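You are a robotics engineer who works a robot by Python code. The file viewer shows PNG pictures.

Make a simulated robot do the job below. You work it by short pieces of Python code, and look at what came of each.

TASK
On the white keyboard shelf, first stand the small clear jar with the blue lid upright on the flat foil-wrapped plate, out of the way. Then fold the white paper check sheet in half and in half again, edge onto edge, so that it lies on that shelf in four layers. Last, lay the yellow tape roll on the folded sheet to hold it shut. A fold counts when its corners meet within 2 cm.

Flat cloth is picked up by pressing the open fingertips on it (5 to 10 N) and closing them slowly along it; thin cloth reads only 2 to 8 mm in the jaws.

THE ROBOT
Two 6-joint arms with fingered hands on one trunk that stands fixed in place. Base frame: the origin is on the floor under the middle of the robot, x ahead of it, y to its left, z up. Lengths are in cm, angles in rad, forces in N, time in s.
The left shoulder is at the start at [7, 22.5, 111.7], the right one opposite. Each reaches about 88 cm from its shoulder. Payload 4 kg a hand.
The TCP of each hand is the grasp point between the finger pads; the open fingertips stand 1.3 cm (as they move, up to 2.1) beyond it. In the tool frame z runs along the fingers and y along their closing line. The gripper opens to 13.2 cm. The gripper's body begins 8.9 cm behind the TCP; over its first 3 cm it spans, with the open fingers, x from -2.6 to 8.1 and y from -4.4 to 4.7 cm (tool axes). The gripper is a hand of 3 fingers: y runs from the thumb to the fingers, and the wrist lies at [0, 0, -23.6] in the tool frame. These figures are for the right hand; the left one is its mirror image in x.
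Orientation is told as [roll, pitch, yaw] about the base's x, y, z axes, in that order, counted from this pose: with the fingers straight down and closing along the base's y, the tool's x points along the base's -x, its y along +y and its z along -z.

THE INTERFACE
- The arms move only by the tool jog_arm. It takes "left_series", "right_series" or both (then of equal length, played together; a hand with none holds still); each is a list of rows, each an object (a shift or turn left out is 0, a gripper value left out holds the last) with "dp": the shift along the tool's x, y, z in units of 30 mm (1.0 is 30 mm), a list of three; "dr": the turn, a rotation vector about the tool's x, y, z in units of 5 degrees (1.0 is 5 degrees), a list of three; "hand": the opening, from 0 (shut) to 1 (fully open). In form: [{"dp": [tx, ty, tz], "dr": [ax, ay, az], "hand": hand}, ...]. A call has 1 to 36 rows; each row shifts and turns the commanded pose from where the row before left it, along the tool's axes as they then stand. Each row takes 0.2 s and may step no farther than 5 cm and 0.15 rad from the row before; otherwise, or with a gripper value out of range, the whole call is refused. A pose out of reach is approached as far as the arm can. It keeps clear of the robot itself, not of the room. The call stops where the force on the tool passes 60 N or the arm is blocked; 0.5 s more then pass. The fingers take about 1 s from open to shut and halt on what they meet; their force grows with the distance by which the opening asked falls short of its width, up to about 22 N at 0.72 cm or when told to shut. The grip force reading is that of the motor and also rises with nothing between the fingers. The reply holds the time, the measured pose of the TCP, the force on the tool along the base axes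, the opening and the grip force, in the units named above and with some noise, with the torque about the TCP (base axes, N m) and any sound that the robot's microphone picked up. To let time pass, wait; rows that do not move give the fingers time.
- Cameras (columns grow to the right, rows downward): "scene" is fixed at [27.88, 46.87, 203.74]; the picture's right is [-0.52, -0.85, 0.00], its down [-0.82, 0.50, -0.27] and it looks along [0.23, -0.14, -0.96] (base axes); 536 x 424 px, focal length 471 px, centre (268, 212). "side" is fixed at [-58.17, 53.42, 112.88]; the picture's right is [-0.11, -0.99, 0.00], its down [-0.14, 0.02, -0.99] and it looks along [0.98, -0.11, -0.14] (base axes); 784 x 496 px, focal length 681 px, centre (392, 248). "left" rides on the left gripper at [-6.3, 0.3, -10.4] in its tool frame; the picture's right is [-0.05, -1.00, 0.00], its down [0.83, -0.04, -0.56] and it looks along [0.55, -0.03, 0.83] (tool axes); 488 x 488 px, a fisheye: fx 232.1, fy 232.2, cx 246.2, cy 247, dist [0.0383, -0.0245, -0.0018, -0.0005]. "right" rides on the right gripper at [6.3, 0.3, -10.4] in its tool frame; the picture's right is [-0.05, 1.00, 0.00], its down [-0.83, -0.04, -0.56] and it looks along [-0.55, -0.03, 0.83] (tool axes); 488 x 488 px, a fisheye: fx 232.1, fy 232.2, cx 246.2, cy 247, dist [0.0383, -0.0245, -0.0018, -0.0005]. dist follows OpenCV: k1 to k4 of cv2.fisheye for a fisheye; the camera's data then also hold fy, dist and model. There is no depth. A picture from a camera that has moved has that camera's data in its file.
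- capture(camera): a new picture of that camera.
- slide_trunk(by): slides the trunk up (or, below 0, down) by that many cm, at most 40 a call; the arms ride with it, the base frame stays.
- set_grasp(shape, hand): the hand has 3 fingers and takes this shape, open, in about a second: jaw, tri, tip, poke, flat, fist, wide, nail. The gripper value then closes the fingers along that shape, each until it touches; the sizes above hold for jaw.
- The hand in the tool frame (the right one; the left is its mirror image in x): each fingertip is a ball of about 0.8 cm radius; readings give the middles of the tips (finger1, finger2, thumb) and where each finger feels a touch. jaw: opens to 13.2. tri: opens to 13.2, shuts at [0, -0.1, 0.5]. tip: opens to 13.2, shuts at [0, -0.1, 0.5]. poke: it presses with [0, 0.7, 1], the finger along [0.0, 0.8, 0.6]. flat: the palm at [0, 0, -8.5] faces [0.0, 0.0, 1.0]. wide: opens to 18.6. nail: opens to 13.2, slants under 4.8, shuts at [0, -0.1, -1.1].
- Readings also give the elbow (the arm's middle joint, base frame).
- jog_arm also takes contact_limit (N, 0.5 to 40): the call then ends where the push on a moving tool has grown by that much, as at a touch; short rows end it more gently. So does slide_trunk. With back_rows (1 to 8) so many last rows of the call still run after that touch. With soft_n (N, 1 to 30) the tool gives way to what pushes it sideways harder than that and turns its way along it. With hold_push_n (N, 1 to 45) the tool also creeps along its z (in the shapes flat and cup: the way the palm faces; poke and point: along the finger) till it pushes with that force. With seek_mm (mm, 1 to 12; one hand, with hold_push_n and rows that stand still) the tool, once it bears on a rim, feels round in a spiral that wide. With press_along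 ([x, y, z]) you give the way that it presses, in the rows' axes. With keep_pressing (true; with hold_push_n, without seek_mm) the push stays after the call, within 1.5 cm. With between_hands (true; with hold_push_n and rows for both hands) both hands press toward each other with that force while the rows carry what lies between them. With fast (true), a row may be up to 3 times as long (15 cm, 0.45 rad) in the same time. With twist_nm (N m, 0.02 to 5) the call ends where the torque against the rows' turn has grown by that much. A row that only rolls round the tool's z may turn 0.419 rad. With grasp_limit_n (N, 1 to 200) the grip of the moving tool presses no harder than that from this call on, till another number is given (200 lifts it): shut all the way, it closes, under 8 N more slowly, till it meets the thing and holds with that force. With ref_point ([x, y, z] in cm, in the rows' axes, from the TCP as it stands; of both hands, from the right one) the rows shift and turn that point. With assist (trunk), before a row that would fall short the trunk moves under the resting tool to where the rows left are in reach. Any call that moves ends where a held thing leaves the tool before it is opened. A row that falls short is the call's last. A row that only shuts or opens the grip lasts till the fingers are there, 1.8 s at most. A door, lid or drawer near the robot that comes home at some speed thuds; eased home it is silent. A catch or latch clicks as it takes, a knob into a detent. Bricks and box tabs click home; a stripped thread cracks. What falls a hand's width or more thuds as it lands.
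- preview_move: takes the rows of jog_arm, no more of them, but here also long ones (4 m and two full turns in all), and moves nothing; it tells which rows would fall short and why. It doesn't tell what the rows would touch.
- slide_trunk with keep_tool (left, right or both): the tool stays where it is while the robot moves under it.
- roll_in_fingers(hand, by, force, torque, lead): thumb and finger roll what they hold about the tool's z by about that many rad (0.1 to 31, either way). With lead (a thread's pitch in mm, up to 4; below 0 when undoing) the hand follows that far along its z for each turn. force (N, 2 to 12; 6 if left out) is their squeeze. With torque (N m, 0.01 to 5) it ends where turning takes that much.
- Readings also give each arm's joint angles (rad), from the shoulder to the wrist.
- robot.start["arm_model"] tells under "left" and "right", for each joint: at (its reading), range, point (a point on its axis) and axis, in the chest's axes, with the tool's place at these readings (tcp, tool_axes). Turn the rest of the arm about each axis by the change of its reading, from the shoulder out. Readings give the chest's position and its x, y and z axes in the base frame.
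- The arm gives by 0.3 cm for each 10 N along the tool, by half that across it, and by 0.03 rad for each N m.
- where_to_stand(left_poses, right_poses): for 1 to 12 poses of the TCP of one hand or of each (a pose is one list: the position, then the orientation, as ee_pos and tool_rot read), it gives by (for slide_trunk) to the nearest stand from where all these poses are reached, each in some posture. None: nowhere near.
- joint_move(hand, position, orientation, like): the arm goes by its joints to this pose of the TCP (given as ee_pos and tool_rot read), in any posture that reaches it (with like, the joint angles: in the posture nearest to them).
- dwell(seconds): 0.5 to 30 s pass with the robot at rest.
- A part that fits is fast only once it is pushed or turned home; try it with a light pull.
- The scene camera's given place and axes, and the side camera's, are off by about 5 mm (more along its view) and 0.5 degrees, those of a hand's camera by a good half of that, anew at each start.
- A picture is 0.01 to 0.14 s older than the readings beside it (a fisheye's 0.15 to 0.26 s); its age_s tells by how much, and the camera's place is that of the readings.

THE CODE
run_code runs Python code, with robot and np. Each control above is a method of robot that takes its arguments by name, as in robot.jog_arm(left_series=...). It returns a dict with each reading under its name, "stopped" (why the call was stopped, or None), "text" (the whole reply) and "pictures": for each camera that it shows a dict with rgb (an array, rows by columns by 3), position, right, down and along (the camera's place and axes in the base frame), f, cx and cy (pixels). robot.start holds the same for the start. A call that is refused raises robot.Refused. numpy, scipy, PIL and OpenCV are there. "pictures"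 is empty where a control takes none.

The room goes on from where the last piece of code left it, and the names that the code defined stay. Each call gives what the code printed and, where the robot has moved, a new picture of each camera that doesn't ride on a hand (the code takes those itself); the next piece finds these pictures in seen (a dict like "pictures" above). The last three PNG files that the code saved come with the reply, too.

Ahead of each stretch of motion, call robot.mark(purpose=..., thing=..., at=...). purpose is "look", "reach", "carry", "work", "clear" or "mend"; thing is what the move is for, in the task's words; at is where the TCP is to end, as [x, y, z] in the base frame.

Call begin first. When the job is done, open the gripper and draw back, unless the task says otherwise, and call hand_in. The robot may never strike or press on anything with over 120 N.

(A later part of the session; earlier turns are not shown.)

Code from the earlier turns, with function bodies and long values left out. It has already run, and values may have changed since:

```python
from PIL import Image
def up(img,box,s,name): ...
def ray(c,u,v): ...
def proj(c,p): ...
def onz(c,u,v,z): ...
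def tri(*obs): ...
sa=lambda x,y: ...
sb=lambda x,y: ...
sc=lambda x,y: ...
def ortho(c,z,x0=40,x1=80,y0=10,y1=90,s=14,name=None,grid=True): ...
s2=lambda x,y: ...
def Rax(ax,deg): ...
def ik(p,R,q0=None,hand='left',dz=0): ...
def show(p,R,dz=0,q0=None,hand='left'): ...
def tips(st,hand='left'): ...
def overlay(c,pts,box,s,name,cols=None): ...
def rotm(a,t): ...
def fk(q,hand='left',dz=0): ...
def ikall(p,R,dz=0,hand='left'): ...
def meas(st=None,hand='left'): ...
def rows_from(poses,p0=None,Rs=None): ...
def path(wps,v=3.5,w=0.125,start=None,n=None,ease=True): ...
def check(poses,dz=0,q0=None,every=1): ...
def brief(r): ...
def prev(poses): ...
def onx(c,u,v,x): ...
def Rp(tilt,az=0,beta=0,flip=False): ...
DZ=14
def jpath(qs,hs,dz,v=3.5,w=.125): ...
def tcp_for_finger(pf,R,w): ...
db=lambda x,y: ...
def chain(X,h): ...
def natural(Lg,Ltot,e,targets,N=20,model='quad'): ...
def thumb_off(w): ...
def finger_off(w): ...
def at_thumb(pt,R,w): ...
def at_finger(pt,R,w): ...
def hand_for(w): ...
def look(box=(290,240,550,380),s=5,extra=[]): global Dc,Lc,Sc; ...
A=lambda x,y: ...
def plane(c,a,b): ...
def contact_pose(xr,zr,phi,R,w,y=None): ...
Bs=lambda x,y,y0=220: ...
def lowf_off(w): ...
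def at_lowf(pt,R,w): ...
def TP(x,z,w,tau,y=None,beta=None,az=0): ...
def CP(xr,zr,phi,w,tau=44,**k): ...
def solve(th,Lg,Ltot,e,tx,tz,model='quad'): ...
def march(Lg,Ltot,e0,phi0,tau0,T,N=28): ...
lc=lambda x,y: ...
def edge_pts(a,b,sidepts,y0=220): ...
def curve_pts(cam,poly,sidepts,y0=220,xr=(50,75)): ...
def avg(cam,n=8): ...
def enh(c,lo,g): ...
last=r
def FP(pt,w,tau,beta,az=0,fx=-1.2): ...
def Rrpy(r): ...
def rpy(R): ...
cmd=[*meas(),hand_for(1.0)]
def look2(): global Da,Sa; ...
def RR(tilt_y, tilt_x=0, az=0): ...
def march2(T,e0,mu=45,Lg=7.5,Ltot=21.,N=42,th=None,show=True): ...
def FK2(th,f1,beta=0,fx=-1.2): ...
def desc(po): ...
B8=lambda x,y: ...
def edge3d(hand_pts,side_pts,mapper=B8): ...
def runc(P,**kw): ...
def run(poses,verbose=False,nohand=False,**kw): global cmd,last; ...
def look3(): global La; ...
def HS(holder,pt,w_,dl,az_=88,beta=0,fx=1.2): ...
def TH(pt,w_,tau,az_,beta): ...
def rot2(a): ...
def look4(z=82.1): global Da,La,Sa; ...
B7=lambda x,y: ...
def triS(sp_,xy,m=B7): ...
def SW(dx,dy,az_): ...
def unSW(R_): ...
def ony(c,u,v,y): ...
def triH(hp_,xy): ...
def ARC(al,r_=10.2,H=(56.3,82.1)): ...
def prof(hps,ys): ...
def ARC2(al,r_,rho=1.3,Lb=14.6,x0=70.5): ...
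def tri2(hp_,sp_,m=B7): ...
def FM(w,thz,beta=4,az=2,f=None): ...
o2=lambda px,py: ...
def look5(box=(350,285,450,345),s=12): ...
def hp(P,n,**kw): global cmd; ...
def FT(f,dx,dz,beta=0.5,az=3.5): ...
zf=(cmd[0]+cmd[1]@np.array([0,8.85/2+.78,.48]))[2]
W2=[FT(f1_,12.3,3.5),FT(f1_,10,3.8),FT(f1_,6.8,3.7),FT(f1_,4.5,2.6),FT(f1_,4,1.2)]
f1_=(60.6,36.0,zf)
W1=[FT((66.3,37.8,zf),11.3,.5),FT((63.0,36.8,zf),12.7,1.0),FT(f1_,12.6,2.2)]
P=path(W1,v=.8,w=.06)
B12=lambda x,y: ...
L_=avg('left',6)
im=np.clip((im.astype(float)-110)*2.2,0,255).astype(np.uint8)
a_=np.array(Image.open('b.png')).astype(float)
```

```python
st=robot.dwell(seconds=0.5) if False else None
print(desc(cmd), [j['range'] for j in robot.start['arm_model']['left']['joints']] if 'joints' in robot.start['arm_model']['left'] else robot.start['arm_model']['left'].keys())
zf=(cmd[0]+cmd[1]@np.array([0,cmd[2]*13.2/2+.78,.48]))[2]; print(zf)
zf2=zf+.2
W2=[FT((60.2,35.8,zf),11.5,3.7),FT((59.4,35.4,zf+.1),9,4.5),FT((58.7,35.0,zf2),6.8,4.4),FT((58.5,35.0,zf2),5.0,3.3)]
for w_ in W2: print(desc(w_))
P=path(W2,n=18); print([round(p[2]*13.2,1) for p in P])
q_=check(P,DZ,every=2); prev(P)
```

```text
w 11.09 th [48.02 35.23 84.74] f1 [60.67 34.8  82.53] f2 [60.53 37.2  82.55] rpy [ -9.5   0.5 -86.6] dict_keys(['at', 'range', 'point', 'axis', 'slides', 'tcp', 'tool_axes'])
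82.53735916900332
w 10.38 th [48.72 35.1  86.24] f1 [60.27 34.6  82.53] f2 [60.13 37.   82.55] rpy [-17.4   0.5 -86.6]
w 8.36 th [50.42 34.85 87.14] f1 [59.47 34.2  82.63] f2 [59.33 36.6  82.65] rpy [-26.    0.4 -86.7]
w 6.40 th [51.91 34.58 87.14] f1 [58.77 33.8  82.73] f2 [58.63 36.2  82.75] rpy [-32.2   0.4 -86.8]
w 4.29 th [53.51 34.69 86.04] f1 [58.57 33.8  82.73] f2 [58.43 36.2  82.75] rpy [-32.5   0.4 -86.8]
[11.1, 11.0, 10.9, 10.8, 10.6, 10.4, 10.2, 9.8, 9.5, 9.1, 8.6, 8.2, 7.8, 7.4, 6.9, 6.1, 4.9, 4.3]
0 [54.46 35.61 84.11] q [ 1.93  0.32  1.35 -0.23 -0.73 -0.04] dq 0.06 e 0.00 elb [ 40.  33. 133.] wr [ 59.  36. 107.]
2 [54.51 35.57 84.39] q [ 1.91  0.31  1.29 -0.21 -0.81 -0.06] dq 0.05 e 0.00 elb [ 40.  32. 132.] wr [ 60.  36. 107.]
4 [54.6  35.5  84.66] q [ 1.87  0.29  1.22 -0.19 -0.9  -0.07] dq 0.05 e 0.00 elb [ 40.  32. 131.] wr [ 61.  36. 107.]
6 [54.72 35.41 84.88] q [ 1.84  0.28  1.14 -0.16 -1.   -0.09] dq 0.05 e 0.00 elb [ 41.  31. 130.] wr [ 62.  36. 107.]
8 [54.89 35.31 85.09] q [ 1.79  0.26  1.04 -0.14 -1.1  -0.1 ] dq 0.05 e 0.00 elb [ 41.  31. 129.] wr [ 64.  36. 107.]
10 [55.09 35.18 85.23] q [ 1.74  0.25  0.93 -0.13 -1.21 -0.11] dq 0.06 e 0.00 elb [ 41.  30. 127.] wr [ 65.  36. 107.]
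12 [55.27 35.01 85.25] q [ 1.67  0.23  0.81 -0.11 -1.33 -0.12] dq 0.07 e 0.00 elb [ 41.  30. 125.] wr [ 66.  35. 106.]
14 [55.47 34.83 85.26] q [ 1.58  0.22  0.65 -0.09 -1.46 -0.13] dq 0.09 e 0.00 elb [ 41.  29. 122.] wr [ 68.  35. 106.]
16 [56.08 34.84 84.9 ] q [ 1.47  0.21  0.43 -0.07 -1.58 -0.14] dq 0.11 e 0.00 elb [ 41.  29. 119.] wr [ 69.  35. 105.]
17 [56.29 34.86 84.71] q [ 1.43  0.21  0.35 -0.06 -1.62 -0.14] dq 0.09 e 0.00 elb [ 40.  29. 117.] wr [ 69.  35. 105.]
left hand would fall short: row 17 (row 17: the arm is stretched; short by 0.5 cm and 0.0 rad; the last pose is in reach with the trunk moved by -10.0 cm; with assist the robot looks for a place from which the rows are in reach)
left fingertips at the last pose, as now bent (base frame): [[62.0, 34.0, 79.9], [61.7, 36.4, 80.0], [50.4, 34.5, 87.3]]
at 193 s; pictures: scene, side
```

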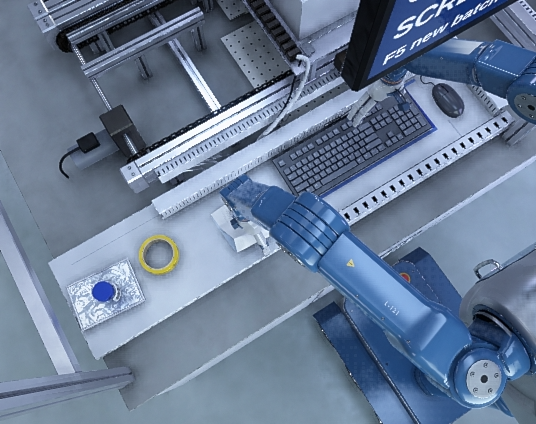

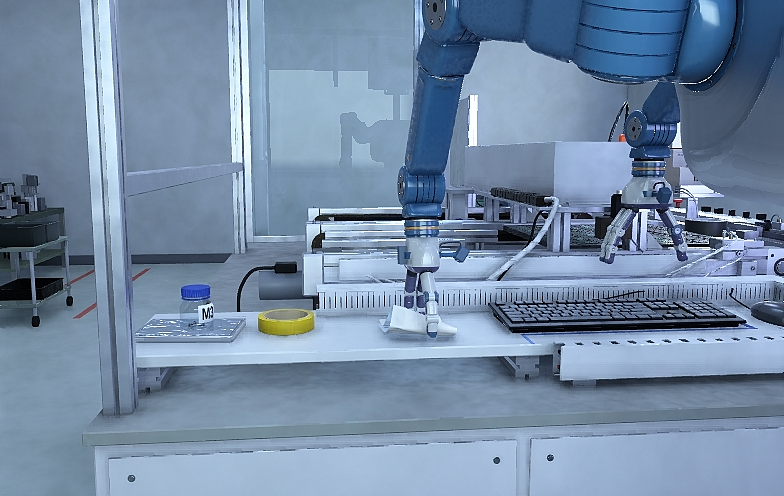

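```python
c_=robot.capture(camera='left'); print({k:v for k,v in c_.items() if k.startswith('left_') or k=='time'})
from scipy.interpolate import PchipInterpolator as PI
def FTpath(keys,n,beta=0.5,az=3.5):
    """keys: rows of (t, fx, fy, fz, dx, dz)"""
    k=np.array(keys,float); f=PI(k[:,0],k[:,1:]); 
    return [FT(v[:3],v[3],v[4],beta,az) for v in f(np.linspace(k[0,0],k[-1,0],n+1)[1:])]
keys=[(0,60.6,36,zf,12.6,2.2),(3,60.0,35.7,zf,11.5,3.6),(8,58.8,35.0,zf+.1,9.1,4.4),(13,57.9,34.4,zf+.2,6.9,4.3),(18,57.6,34.2,zf+.2,5.0,3.1)]
P=FTpath(keys,18); print([round(p[2]*13.2,1) for p in P]); print(desc(P[-1]))
q_=check(P,DZ,every=3); prev(P)
```

```text
{}
[np.float64(10.9), np.float64(10.6), np.float64(10.4), np.float64(10.0), np.float64(9.6), np.float64(9.2), np.float64(8.8), np.float64(8.4), np.float64(8.0), np.float64(7.6), np.float64(7.2), np.float64(6.8), np.float64(6.4), np.float64(6.0), np.float64(5.6), np.float64(5.1), np.float64(4.7), np.float64(4.2)]
w 4.18 th [52.61 33.89 85.84] f1 [57.67 33.   82.73] f2 [57.53 35.4  82.75] rpy [-30.8   0.4 -86.8]
0 [54.45 35.54 84.33] q [ 1.91  0.31  1.31 -0.21 -0.79 -0.06] dq 0.13 e 0.00 elb [ 40.  32. 132.] wr [ 59.  36. 107.]
3 [54.45 35.24 84.85] q [ 1.85  0.28  1.16 -0.17 -0.99 -0.08] dq 0.05 e 0.00 elb [ 41.  31. 130.] wr [ 62.  36. 107.]
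6 [54.48 34.86 85.16] q [ 1.78  0.25  1.02 -0.14 -1.15 -0.09] dq 0.05 e 0.00 elb [ 41.  30. 128.] wr [ 64.  35. 107.]
9 [54.55 34.49 85.23] q [ 1.71  0.23  0.9  -0.12 -1.27 -0.1 ] dq 0.04 e 0.00 elb [ 41.  30. 126.] wr [ 65.  35. 106.]
12 [54.74 34.2  85.22] q [ 1.63  0.21  0.74 -0.1  -1.41 -0.11] dq 0.06 e 0.00 elb [ 41.  29. 124.] wr [ 67.  35. 105.]
15 [55.09 34.08 84.94] q [ 1.57  0.21  0.63 -0.08 -1.48 -0.12] dq 0.01 e 0.00 elb [ 41.  29. 122.] wr [ 68.  35. 105.]
17 [55.38 34.06 84.62] q [ 1.58  0.21  0.67 -0.08 -1.43 -0.11] dq 0.03 e 0.00 elb [ 41.  29. 122.] wr [ 67.  35. 105.]
left hand would fall short: row 16 (row 16: the arm is stretched; short by 0.4 cm and 0.0 rad; the last pose is in reach with the trunk moved by -5.0 cm; with assist the robot looks for a place from which the rows are in reach)
left fingertips at the last pose, as now bent (base frame): [[61.2, 33.2, 80.0], [60.9, 35.6, 80.1], [49.4, 33.7, 87.0]]
at 196 s; pictures: scene, side
```

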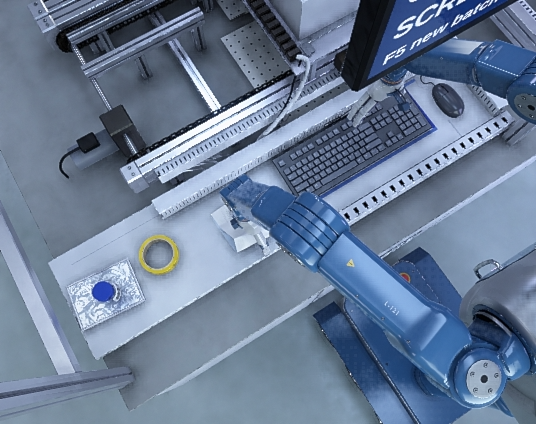

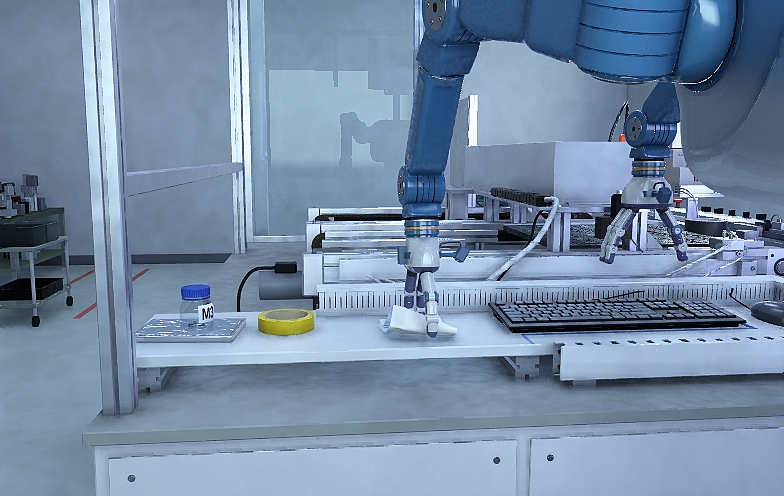

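```python
keys=[(0,60.6,36,zf,12.6,2.2),(3,60.0,35.7,zf,11.5,3.6),(8,58.7,34.9,zf+.1,9.1,4.4),(13,57.5,34.1,zf+.2,6.9,4.25),(15.5,57.2,33.9,zf+.2,5.9,3.55),(18,57.3,33.9,zf+.2,4.9,2.75)]
P=FTpath(keys,18)
rp=robot.preview_move(left_series=rows_from(P)); print(rp['text'])
if 'fall short' not in rp['text']:
    r=hp(P,9,grasp_limit_n=1.5)
    print(tips(last), last['left_force'],last['left_moment'])
    look5((370,290,470,350))
B12=lambda x,y:(Dc,370+x/12-.5,290+y/12-.5)
```

```text
every row is in reach
left fingertips at the last pose, as now bent (base frame): [[61.0, 32.9, 80.1], [60.8, 35.3, 80.2], [49.0, 33.4, 86.6]]
t 202.1 stopped None pos [55.37, 33.82, 84.33] rot [-0.498, 0.005, -1.511] F [0.1, 0.3, 5.4] w 3.84 grip 0.1 q [1.614, 0.206, 0.0, 0.728, -0.08, -1.36, -0.108]
[array([57.37, 32.69, 82.75]), array([57.21, 35.22, 82.87]), array([52.62, 33.66, 85.35])] [0.1, 0.3, 5.4] [-0.02, -0.1, 0.02]
at 202 s; pictures: scene, side, c.png, a.png, b.png
```

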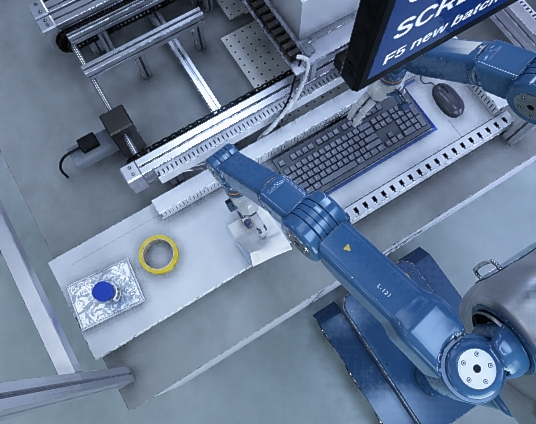

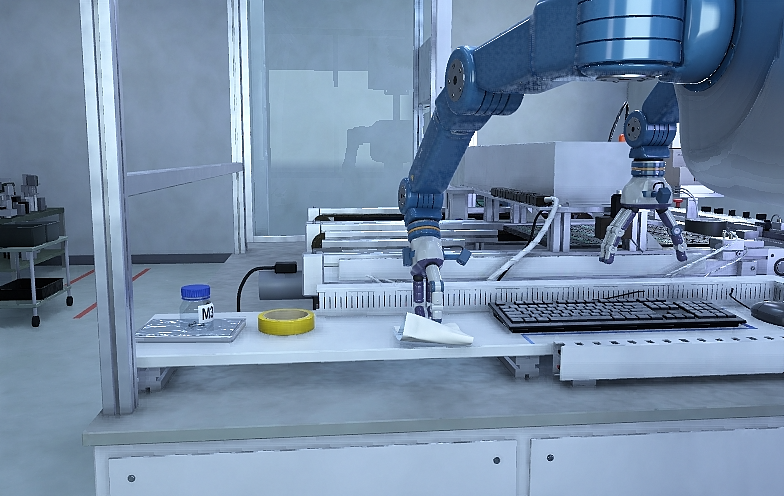

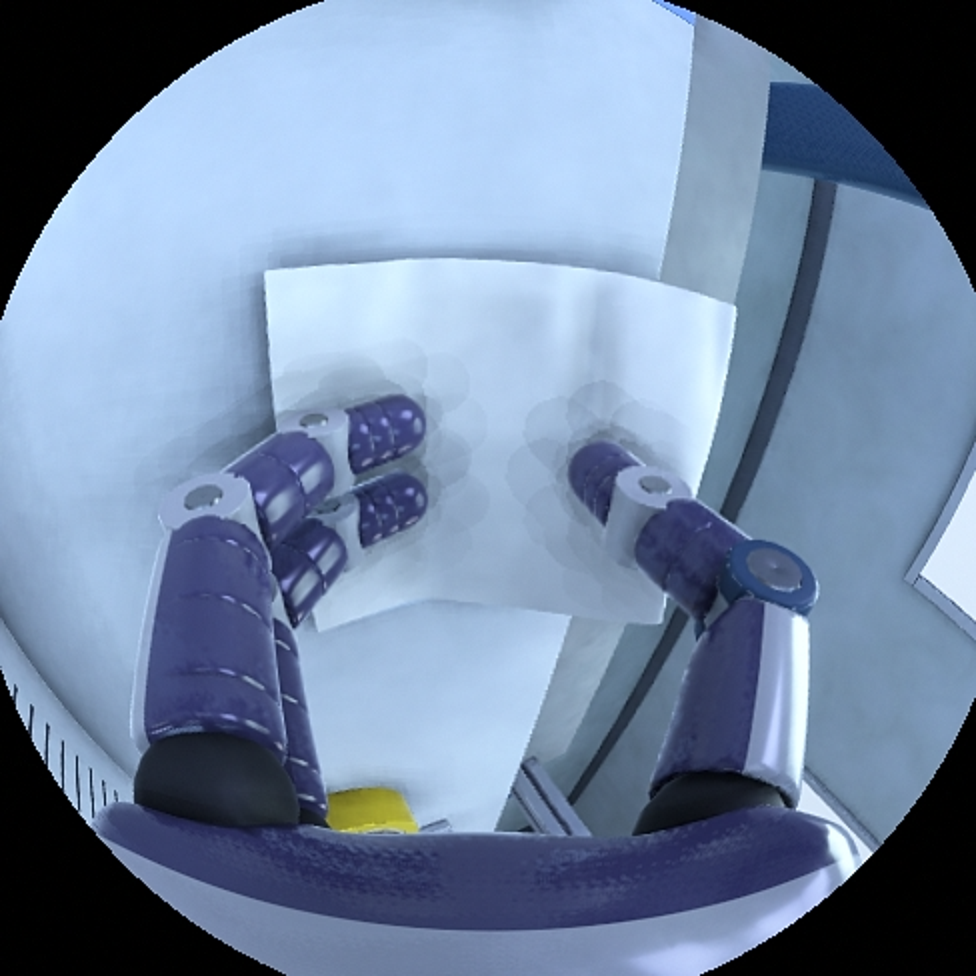

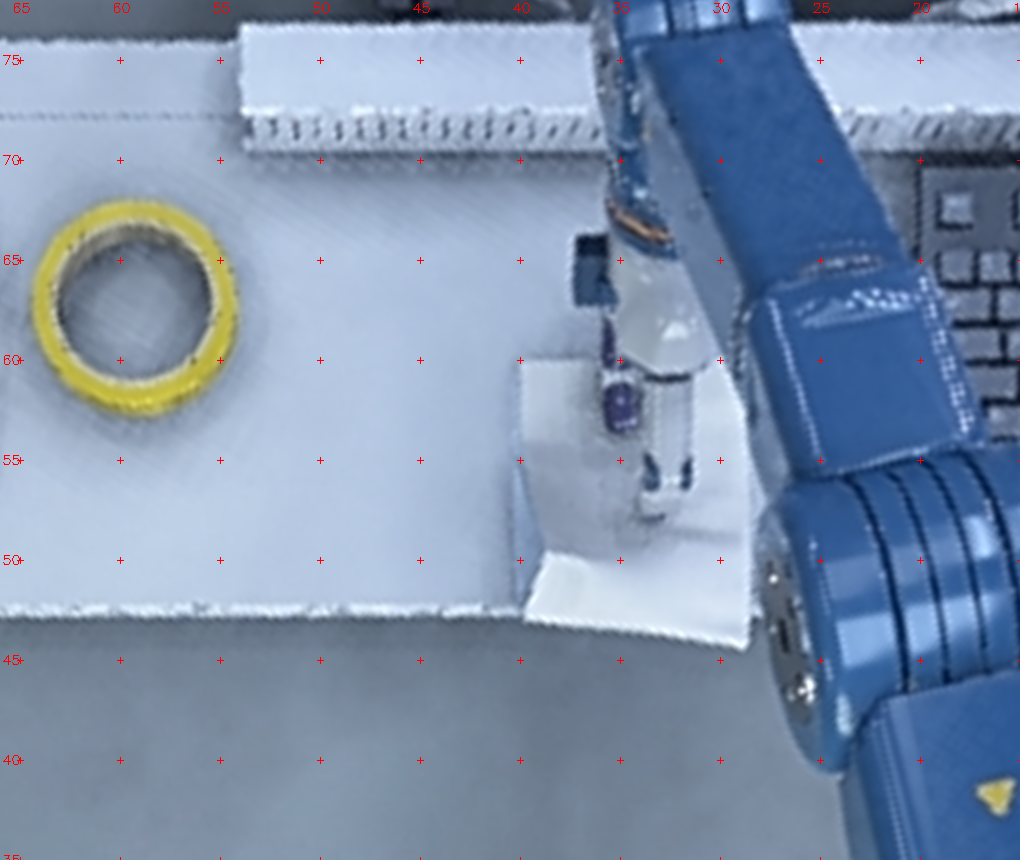

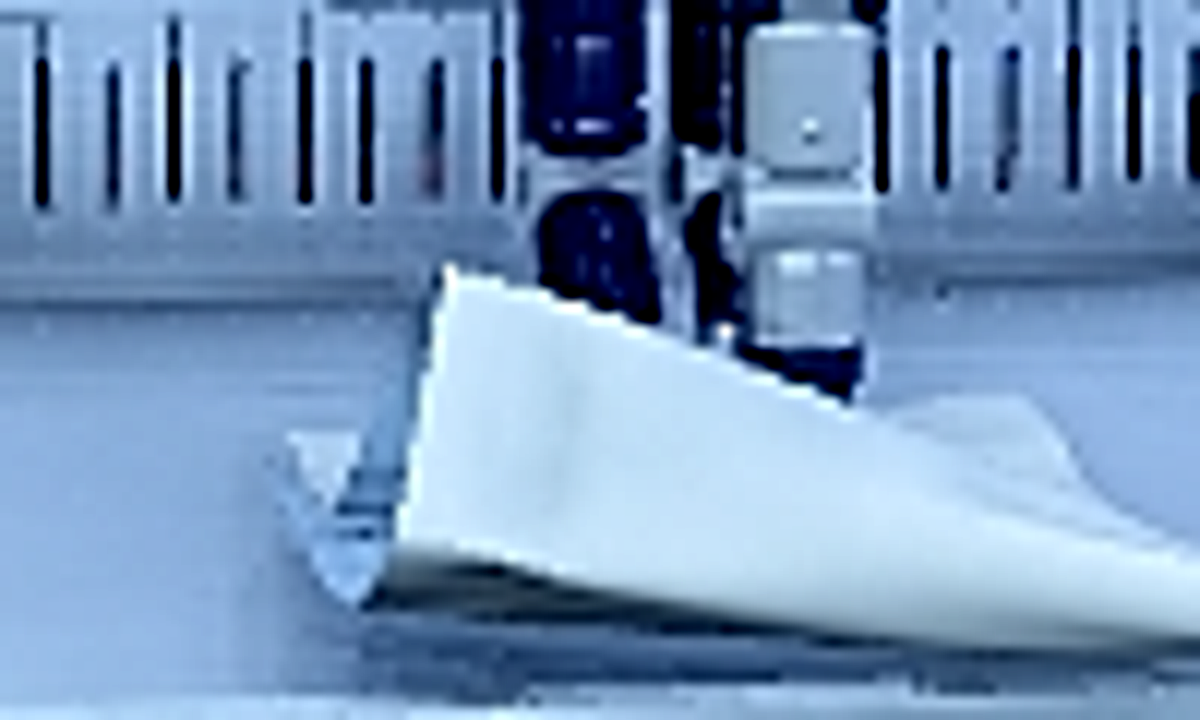

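```python
zf=(cmd[0]+cmd[1]@np.array([0,cmd[2]*13.2/2+.78,.48]))[2]; print(zf, desc(cmd))
keys=[(0,57.3,33.9,zf,4.9,2.75),(2,57.5,34.0,zf,4.9,2.45),(6,59.8,34.9,zf,4.9,1.8),(10,62.5,36.1,zf,4.9,1.1),(13,63.5,36.5,zf,4.9,0.7)]
P=FTpath(keys,13)
rp=robot.preview_move(left_series=rows_from(P)); print(rp['text'])
if 'fall short' not in rp['text']:
    r=hp(P,13,grasp_limit_n=1)
    print(tips(last), last['left_force'],last['left_moment'])
    look5((360,290,460,350))
B12=lambda x,y:(Dc,360+x/12-.5,290+y/12-.5)
```

```text
82.6094914401698 w 3.92 th [52.41 33.6  85.36] f1 [57.37 32.7  82.6 ] f2 [57.23 35.1  82.62] rpy [-28.3   0.4 -86.7]
every row is in reach
left fingertips at the last pose, as now bent (base frame): [[63.5, 35.3, 82.4], [63.3, 37.7, 82.4], [58.2, 36.2, 83.1]]
t 205.2 stopped None pos [61.98, 36.47, 83.76] rot [-0.093, 0.013, -1.507] F [-2.1, -1.0, 14.3] w 3.33 grip 0.0 q [1.758, 0.267, 0.0, 0.958, -0.099, -0.867, -0.129]
[array([64.71, 35.48, 82.83]), array([64.72, 37.88, 82.86]), array([59.43, 36.33, 83.6 ])] [-2.1, -1.0, 14.3] [-0.02, -0.3, -0.03]
at 205 s; pictures: scene, side, c.png, a.png, b.png
```

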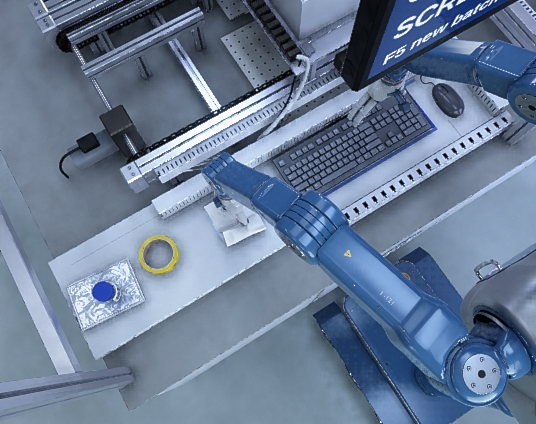

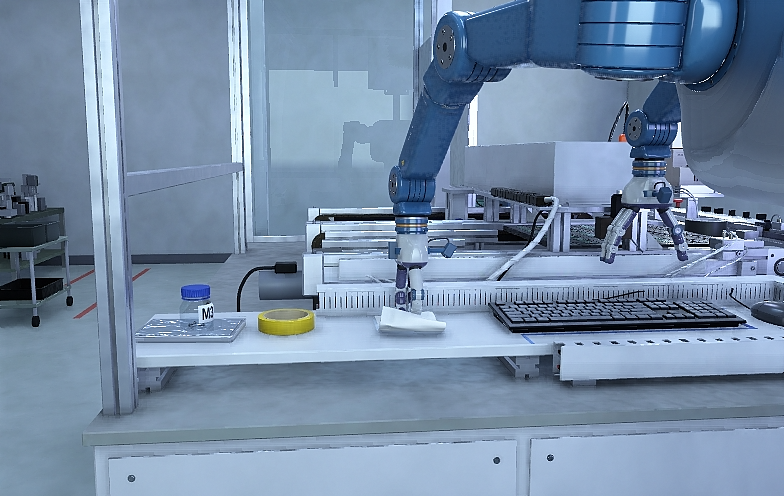

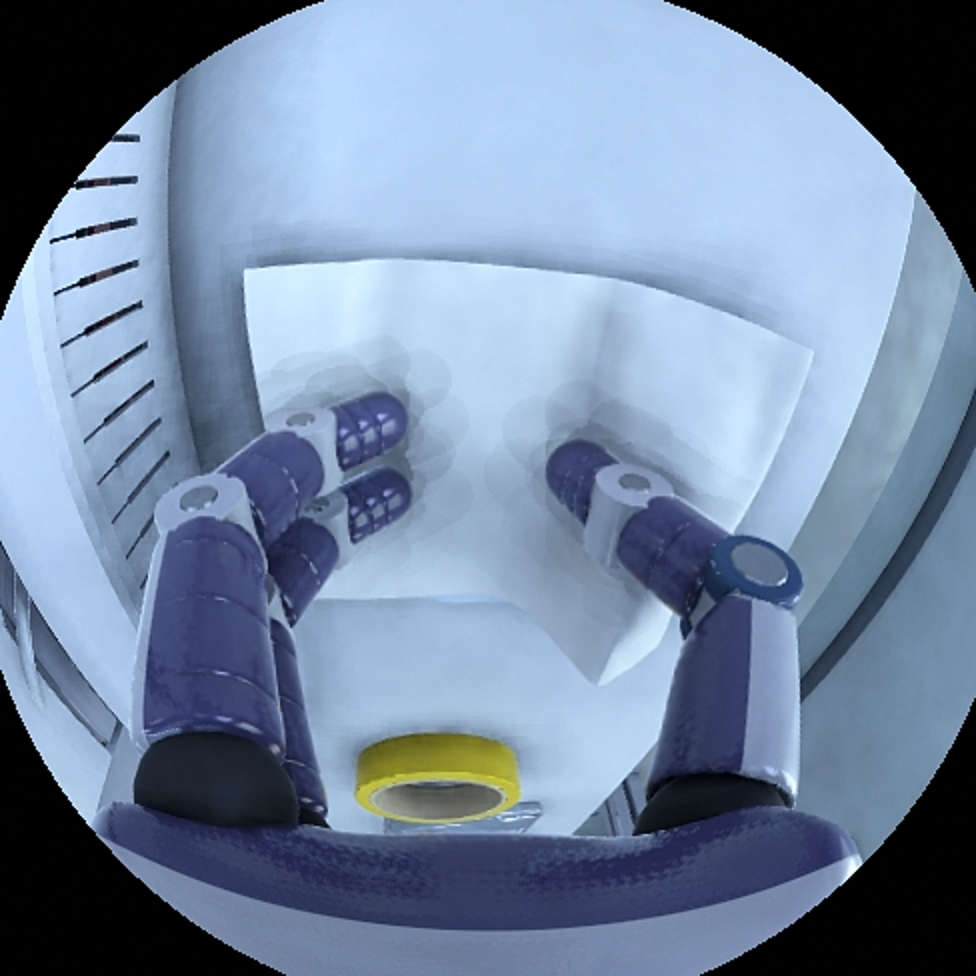

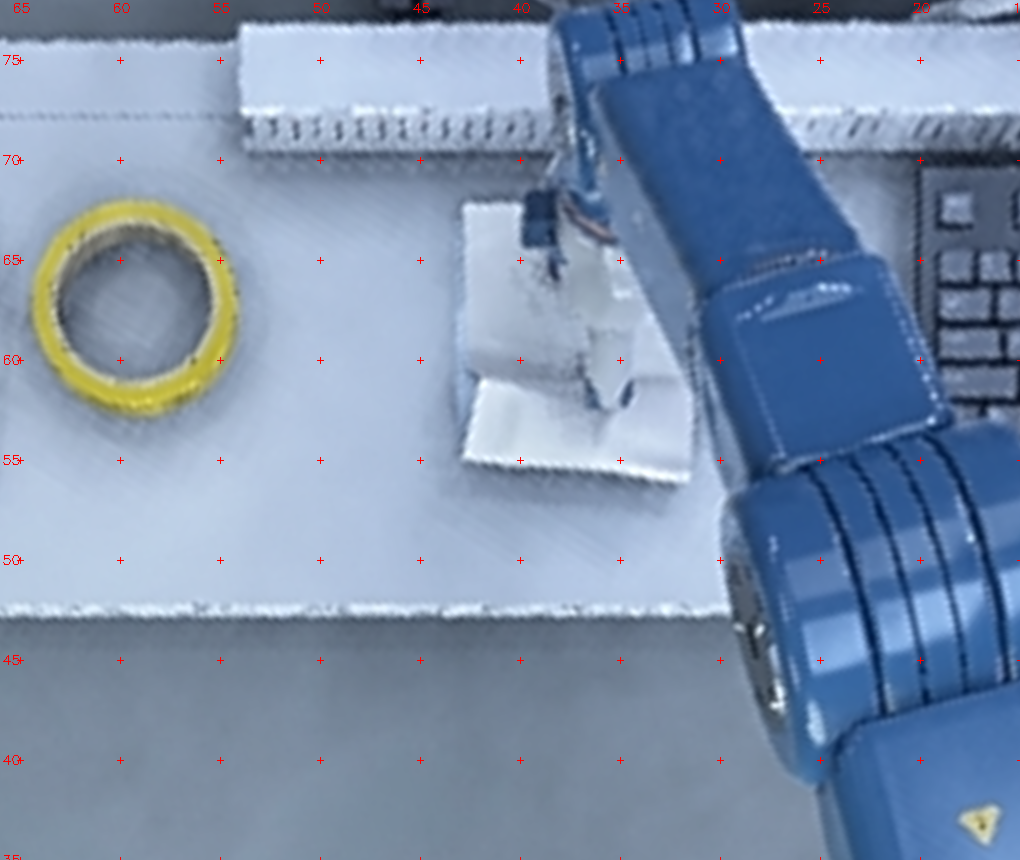

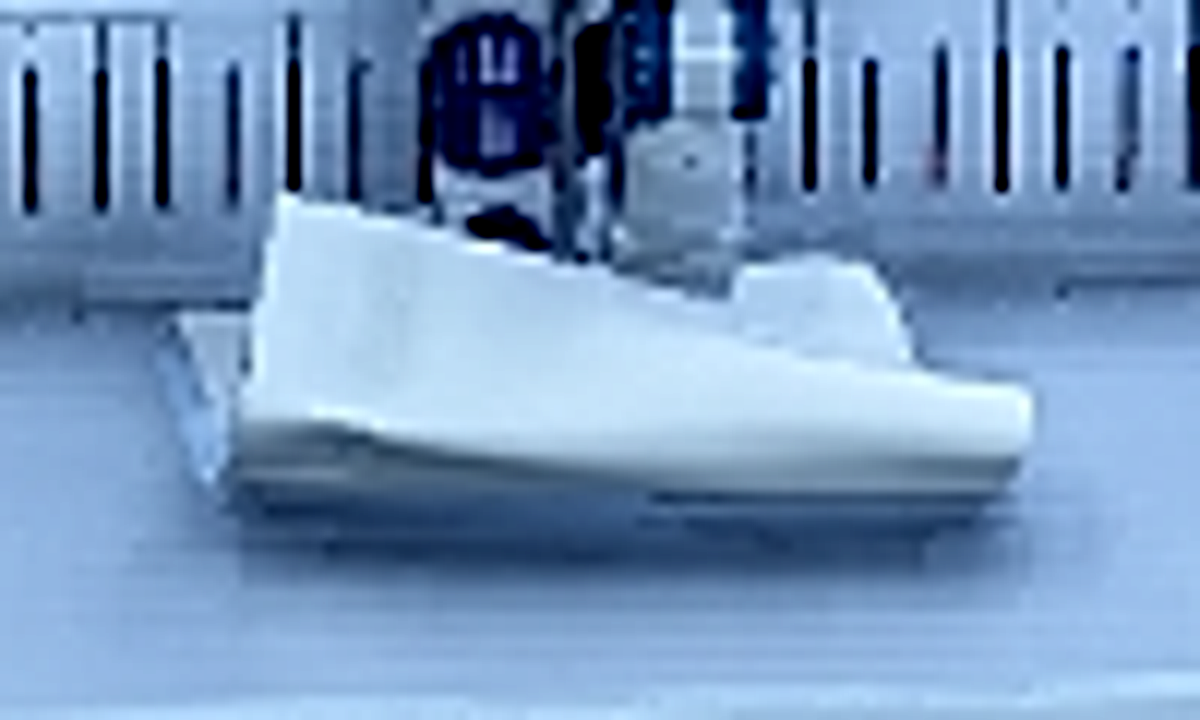

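```python
zf=(cmd[0]+cmd[1]@np.array([0,cmd[2]*13.2/2+.78,.48]))[2]; print(zf, desc(cmd))
robot.mark(purpose='work',thing='white paper check sheet (second fold)',at=[59.4,36.3,83.3])
keys=[(0,63.5,36.5,zf,4.9,0.7),(2,63.5,36.5,zf,5.3,0.36),(5,63.5,36.5,zf,6.6,0.33),(9,63.5,36.5,zf,8.4,0.37)]
P=FTpath(keys,9)
r=hp(P,12,grasp_limit_n=1)
print(tips(last), last['left_force'],last['left_moment'])
look5((360,290,460,350))
```

```text
82.99169081333424 w 3.25 th [58.61 36.2  83.69] f1 [63.57 35.3  82.98] f2 [63.43 37.7  83.  ] rpy [ -7.    0.5 -86.6]
t 207.5 stopped None pos [59.11, 36.15, 83.56] rot [-0.017, 0.007, -1.513] F [1.9, -0.6, 12.3] w 7.35 grip 0.1 q [1.88, 0.307, 0.0, 1.251, -0.168, -0.623, -0.098]
[array([63.19, 35.24, 82.96]), array([63.16, 37.58, 82.95]), array([54.95, 35.93, 83.33])] [1.9, -0.6, 12.3] [0.01, -0.44, 0.02]
at 208 s; pictures: scene, side, c.png, a.png, b.png
```

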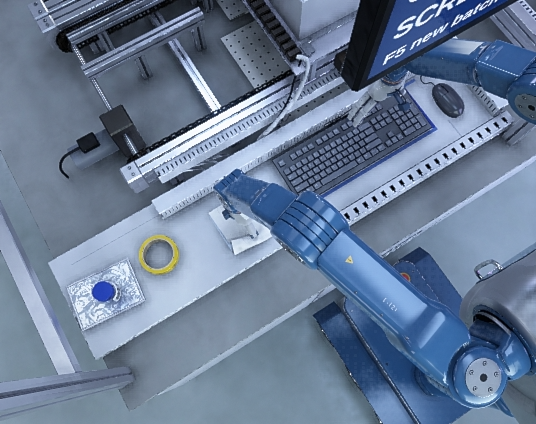

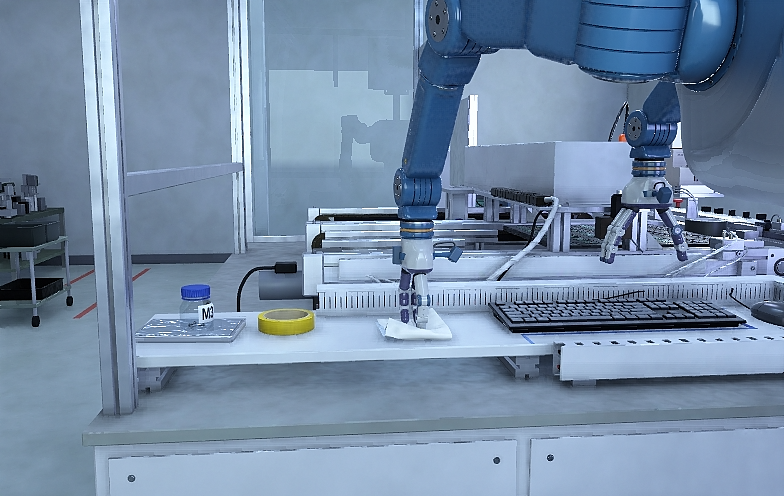

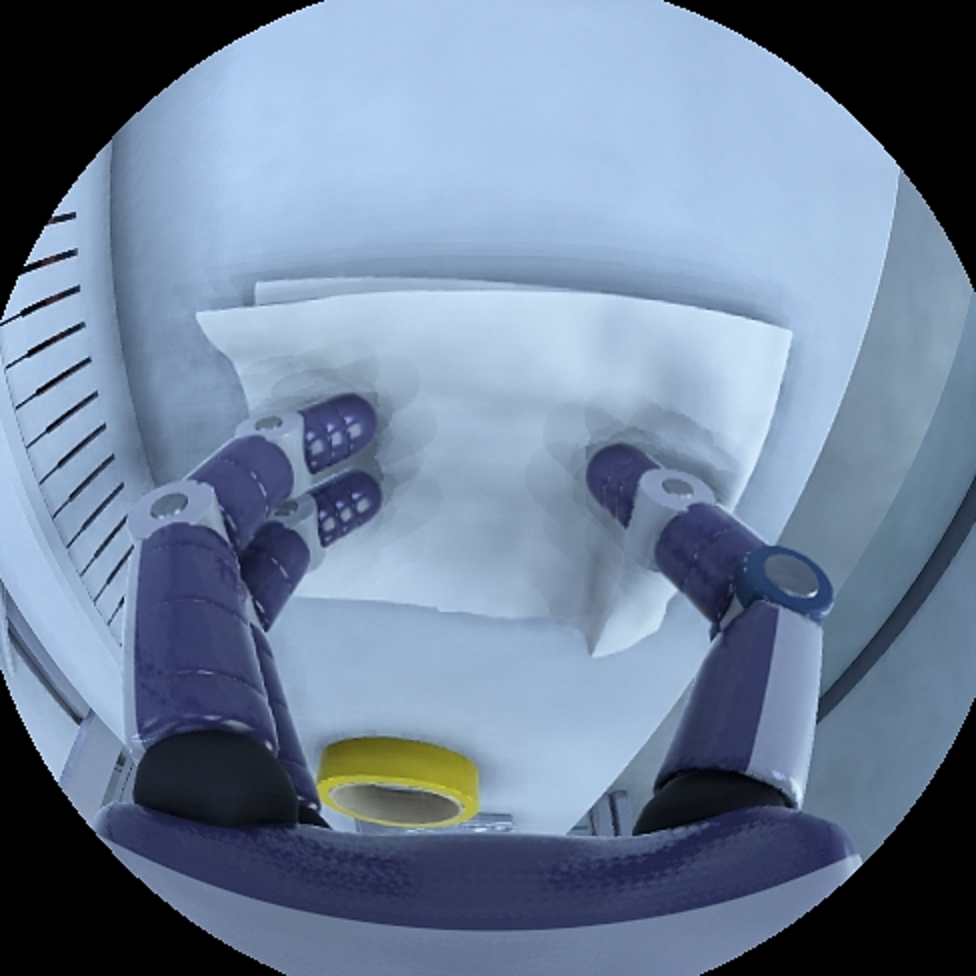

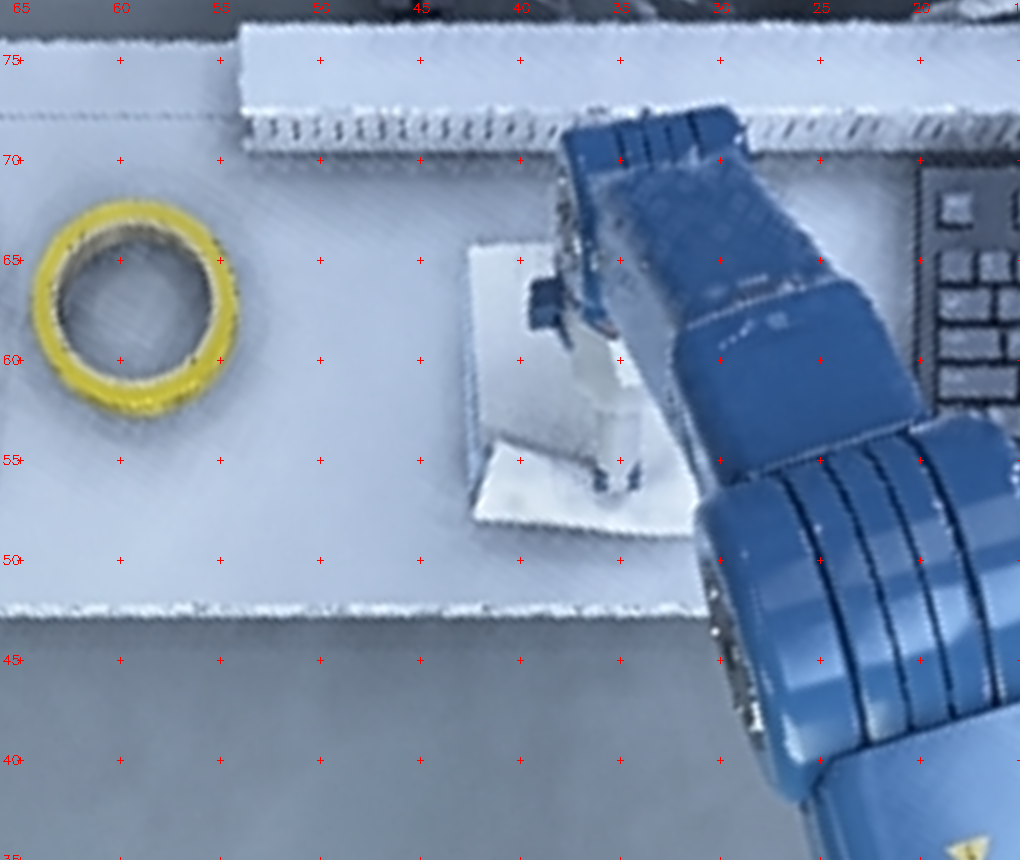

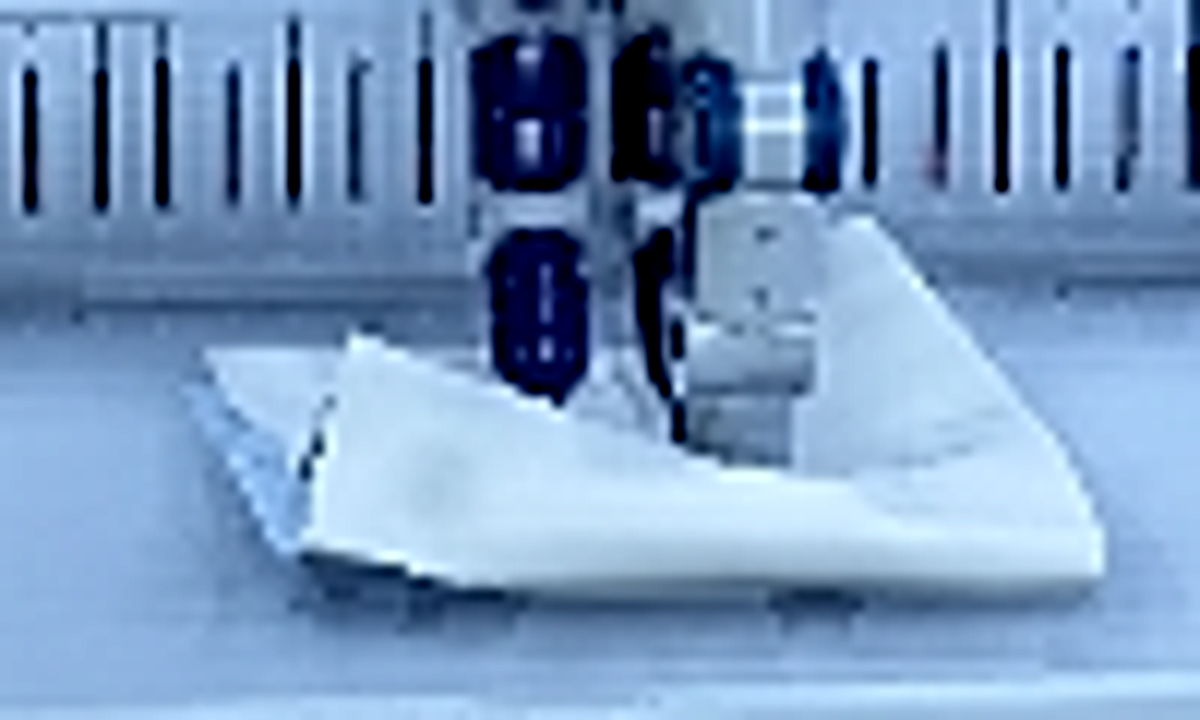

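```python
print('base far right',onz(*lc(257,281),82.1))
print('flap far right',tri2((196,312),(866,218),B12))
print('flap far left',triS((205,350),o2(469,246),B12))
print('base far left on shelf', onz(*B12(188,390),81.75)+[0,.2,.3])
print('fold right',tri2((791,331),(1102,535),B12))
print('fold left',triS((303,548),o2(472,518),B12))
print('peak left',tri2((594,656),(352,335),B12),triH((594,656),o2(495,440)))
L_=avg('left',6)
ortho(L_,82.3,47,70,26,48,44,'c.png'); a_=np.array(Image.open('c.png')).astype(float); Image.fromarray(np.clip((a_-110)*1.9,0,255).astype(np.uint8)).save('c.png')
im=ortho(avg('scene',8),82.1,47,70,26,48,44); im=np.clip((im.astype(float)-110)*2.2,0,255).astype(np.uint8); Image.fromarray(im).save('a.png')
```

```text
base far right [65.75 31.52 82.1 ]
flap far right (array([66.38, 31.84, 84.2 ]), np.float64(0.04))
flap far left (array([65.78, 42.57, 82.5 ]), np.float64(0.23))
base far left on shelf [65.04 42.67 82.05]
fold right (array([51.67, 30.95, 82.97]), np.float64(0.03))
fold left (array([52.12, 42.44, 83.01]), np.float64(0.21))
peak left (array([55.4 , 41.2 , 85.26]), np.float64(0.05)) (array([55.35, 41.32, 85.18]), np.float64(0.16))
at 208 s; pictures: c.png, a.png
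```

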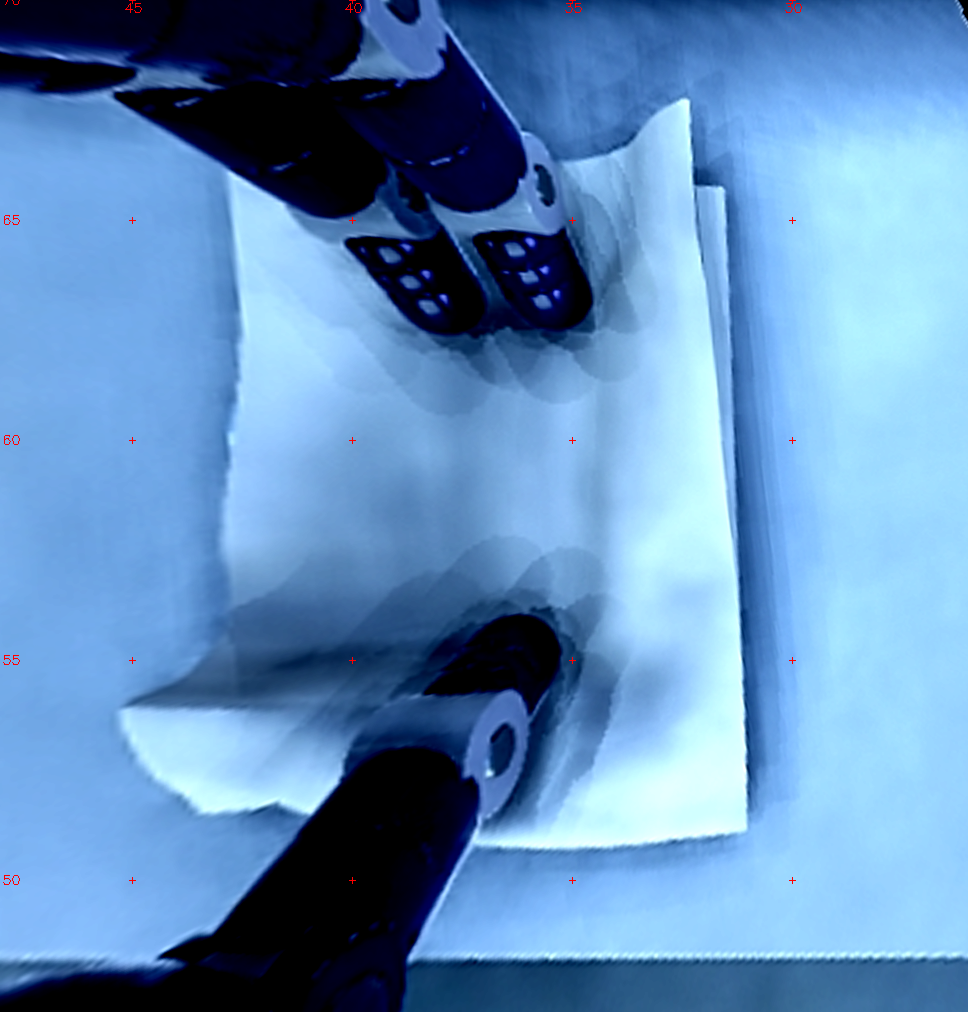

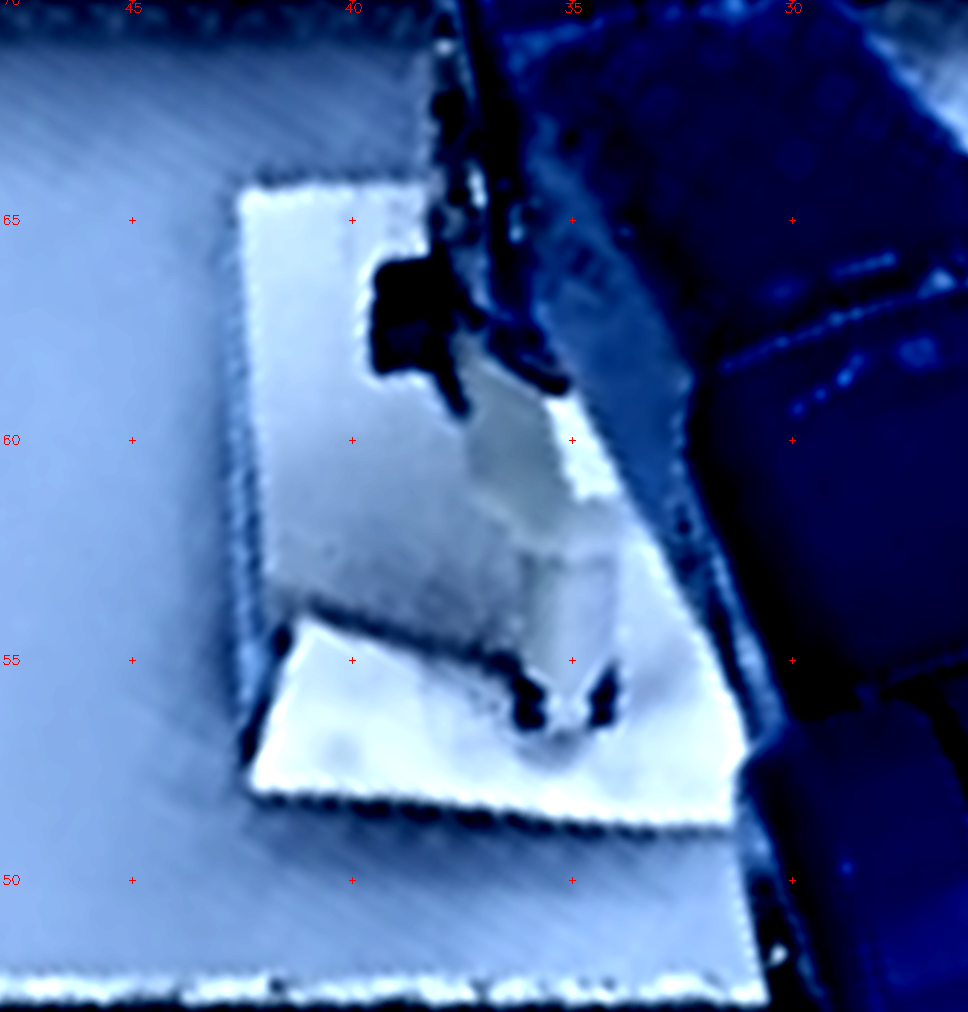

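```python
print(robot.start['arm_model']['right']['range'])
def Rdir(d,roll):
    d=np.array(d,float); d/=np.linalg.norm(d); x=np.cross(d,[0,0,1.]); x/=np.linalg.norm(x); y=np.cross(d,x)
    return np.c_[x,y,d]@Rax('z',roll)
for yy in (14,18,22,25):
  for el,azm in ((45,60),(35,75),(30,90),(55,90)):
    d=[np.cos(np.radians(el))*np.cos(np.radians(azm)),np.cos(np.radians(el))*np.sin(np.radians(azm)),-np.sin(np.radians(el))]
    R_=Rdir(d,0)
    o=robot.where_to_stand(right_poses=[[60,yy,83.5]+list(rpy(R_))])
    print(yy,el,azm,o['text'][:120].replace('\n',' '))
```

```text
[[-1.15192, 2.96706], [-0.40143, 2.56563], [0.0, 0.0], [0.03491, 2.51327], [-2.86234, 2.86234], [-2.00713, 2.00713], [-3.00197, 3.00197]]
14 45 60 by: None
14 35 75 by: 0.0
14 30 90 by: -10.0
14 55 90 by: None
18 45 60 by: None
18 35 75 by: None
18 30 90 by: -10.0
18 55 90 by: None
22 45 60 by: None
22 35 75 by: None
22 30 90 by: None
22 55 90 by: None
25 45 60 by: None
25 35 75 by: None
25 30 90 by: None
25 55 90 by: None
at 208 s; pictures: scene, side
```

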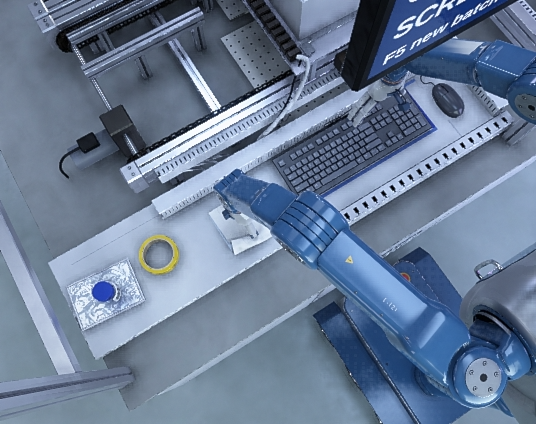

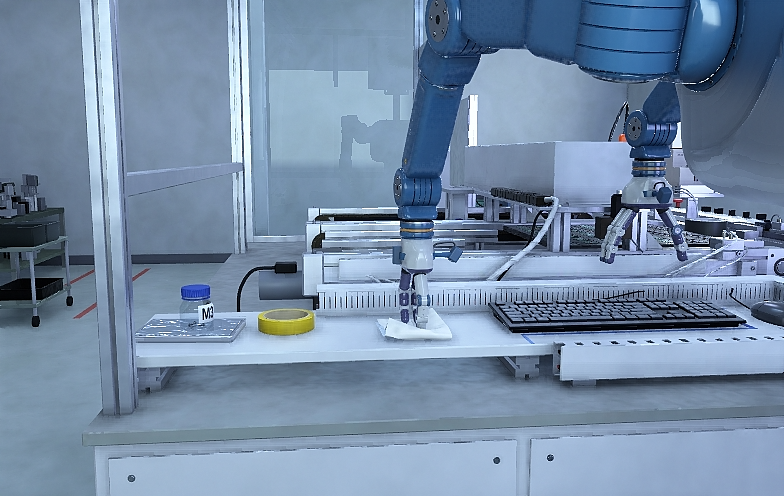

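```python
zf=(cmd[0]+cmd[1]@np.array([0,cmd[2]*13.2/2+.78,.48]))[2]; print(zf, desc(cmd))
keys=[(0,63.5,36.5,zf,8.4,0.37),(2,63.4,36.5,zf,8.1,1.3),(5,63.3,36.5,zf,6.7,1.75),(9,63.2,36.5,zf,4.7,1.25),(13,63.2,36.5,zf,2.8,0.65),(15,63.2,36.5,zf,2.45,0.3)]
P=FTpath(keys,15); print([round(float(p[2]*13.2),1) for p in P])
rp=robot.preview_move(left_series=rows_from(P)); print(rp['text'])
if 'fall short' not in rp['text']:
    r=hp(P,11,grasp_limit_n=1.5)
    print(tips(last), last['left_force'],last['left_moment'])
    look5((360,290,460,350))
```

```text
82.94748649449537 w 6.71 th [55.12 35.99 83.32] f1 [63.57 35.3  82.94] f2 [63.43 37.7  82.96] rpy [ -1.8   0.5 -86.5]
[6.7, 6.5, 6.2, 5.7, 5.2, 4.7, 4.2, 3.7, 3.2, 2.6, 2.1, 1.5, 1.2, 0.9, 0.8]
every row is in reach
left fingertips at the last pose, as now bent (base frame): [[65.8, 35.5, 81.9], [65.9, 37.9, 81.9], [57.4, 36.1, 82.7]]
t 209.2 stopped stopped in row 6 (left hand): the held thing left the tool; the commanded pose is now the measured one pos [60.81, 36.63, 84.11] rot [-0.198, 0.011, -1.514] F [0.4, -0.2, 1.1] w 5.32 grip 1.7 q [1.717, 0.258, 0.0, 0.866, -0.096, -1.025, -0.14]
stopped in row 6 (left hand): the held thing left the tool; the commanded pose is now the measured one
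resume at 6
t 211.5 stopped None pos [62.04, 36.44, 83.61] rot [-0.082, 0.009, -1.512] F [0.7, -0.1, 4.7] w 1.05 grip 1.6 q [1.763, 0.265, 0.0, 0.979, -0.094, -0.84, -0.136]
[array([63.06, 35.3 , 83.07]), array([63.08, 37.69, 83.14]), array([60.68, 36.29, 83.35])] [0.7, -0.1, 4.7] [-0.05, -0.05, 0.04]
at 212 s; pictures: scene, side, c.png, a.png, b.png
```

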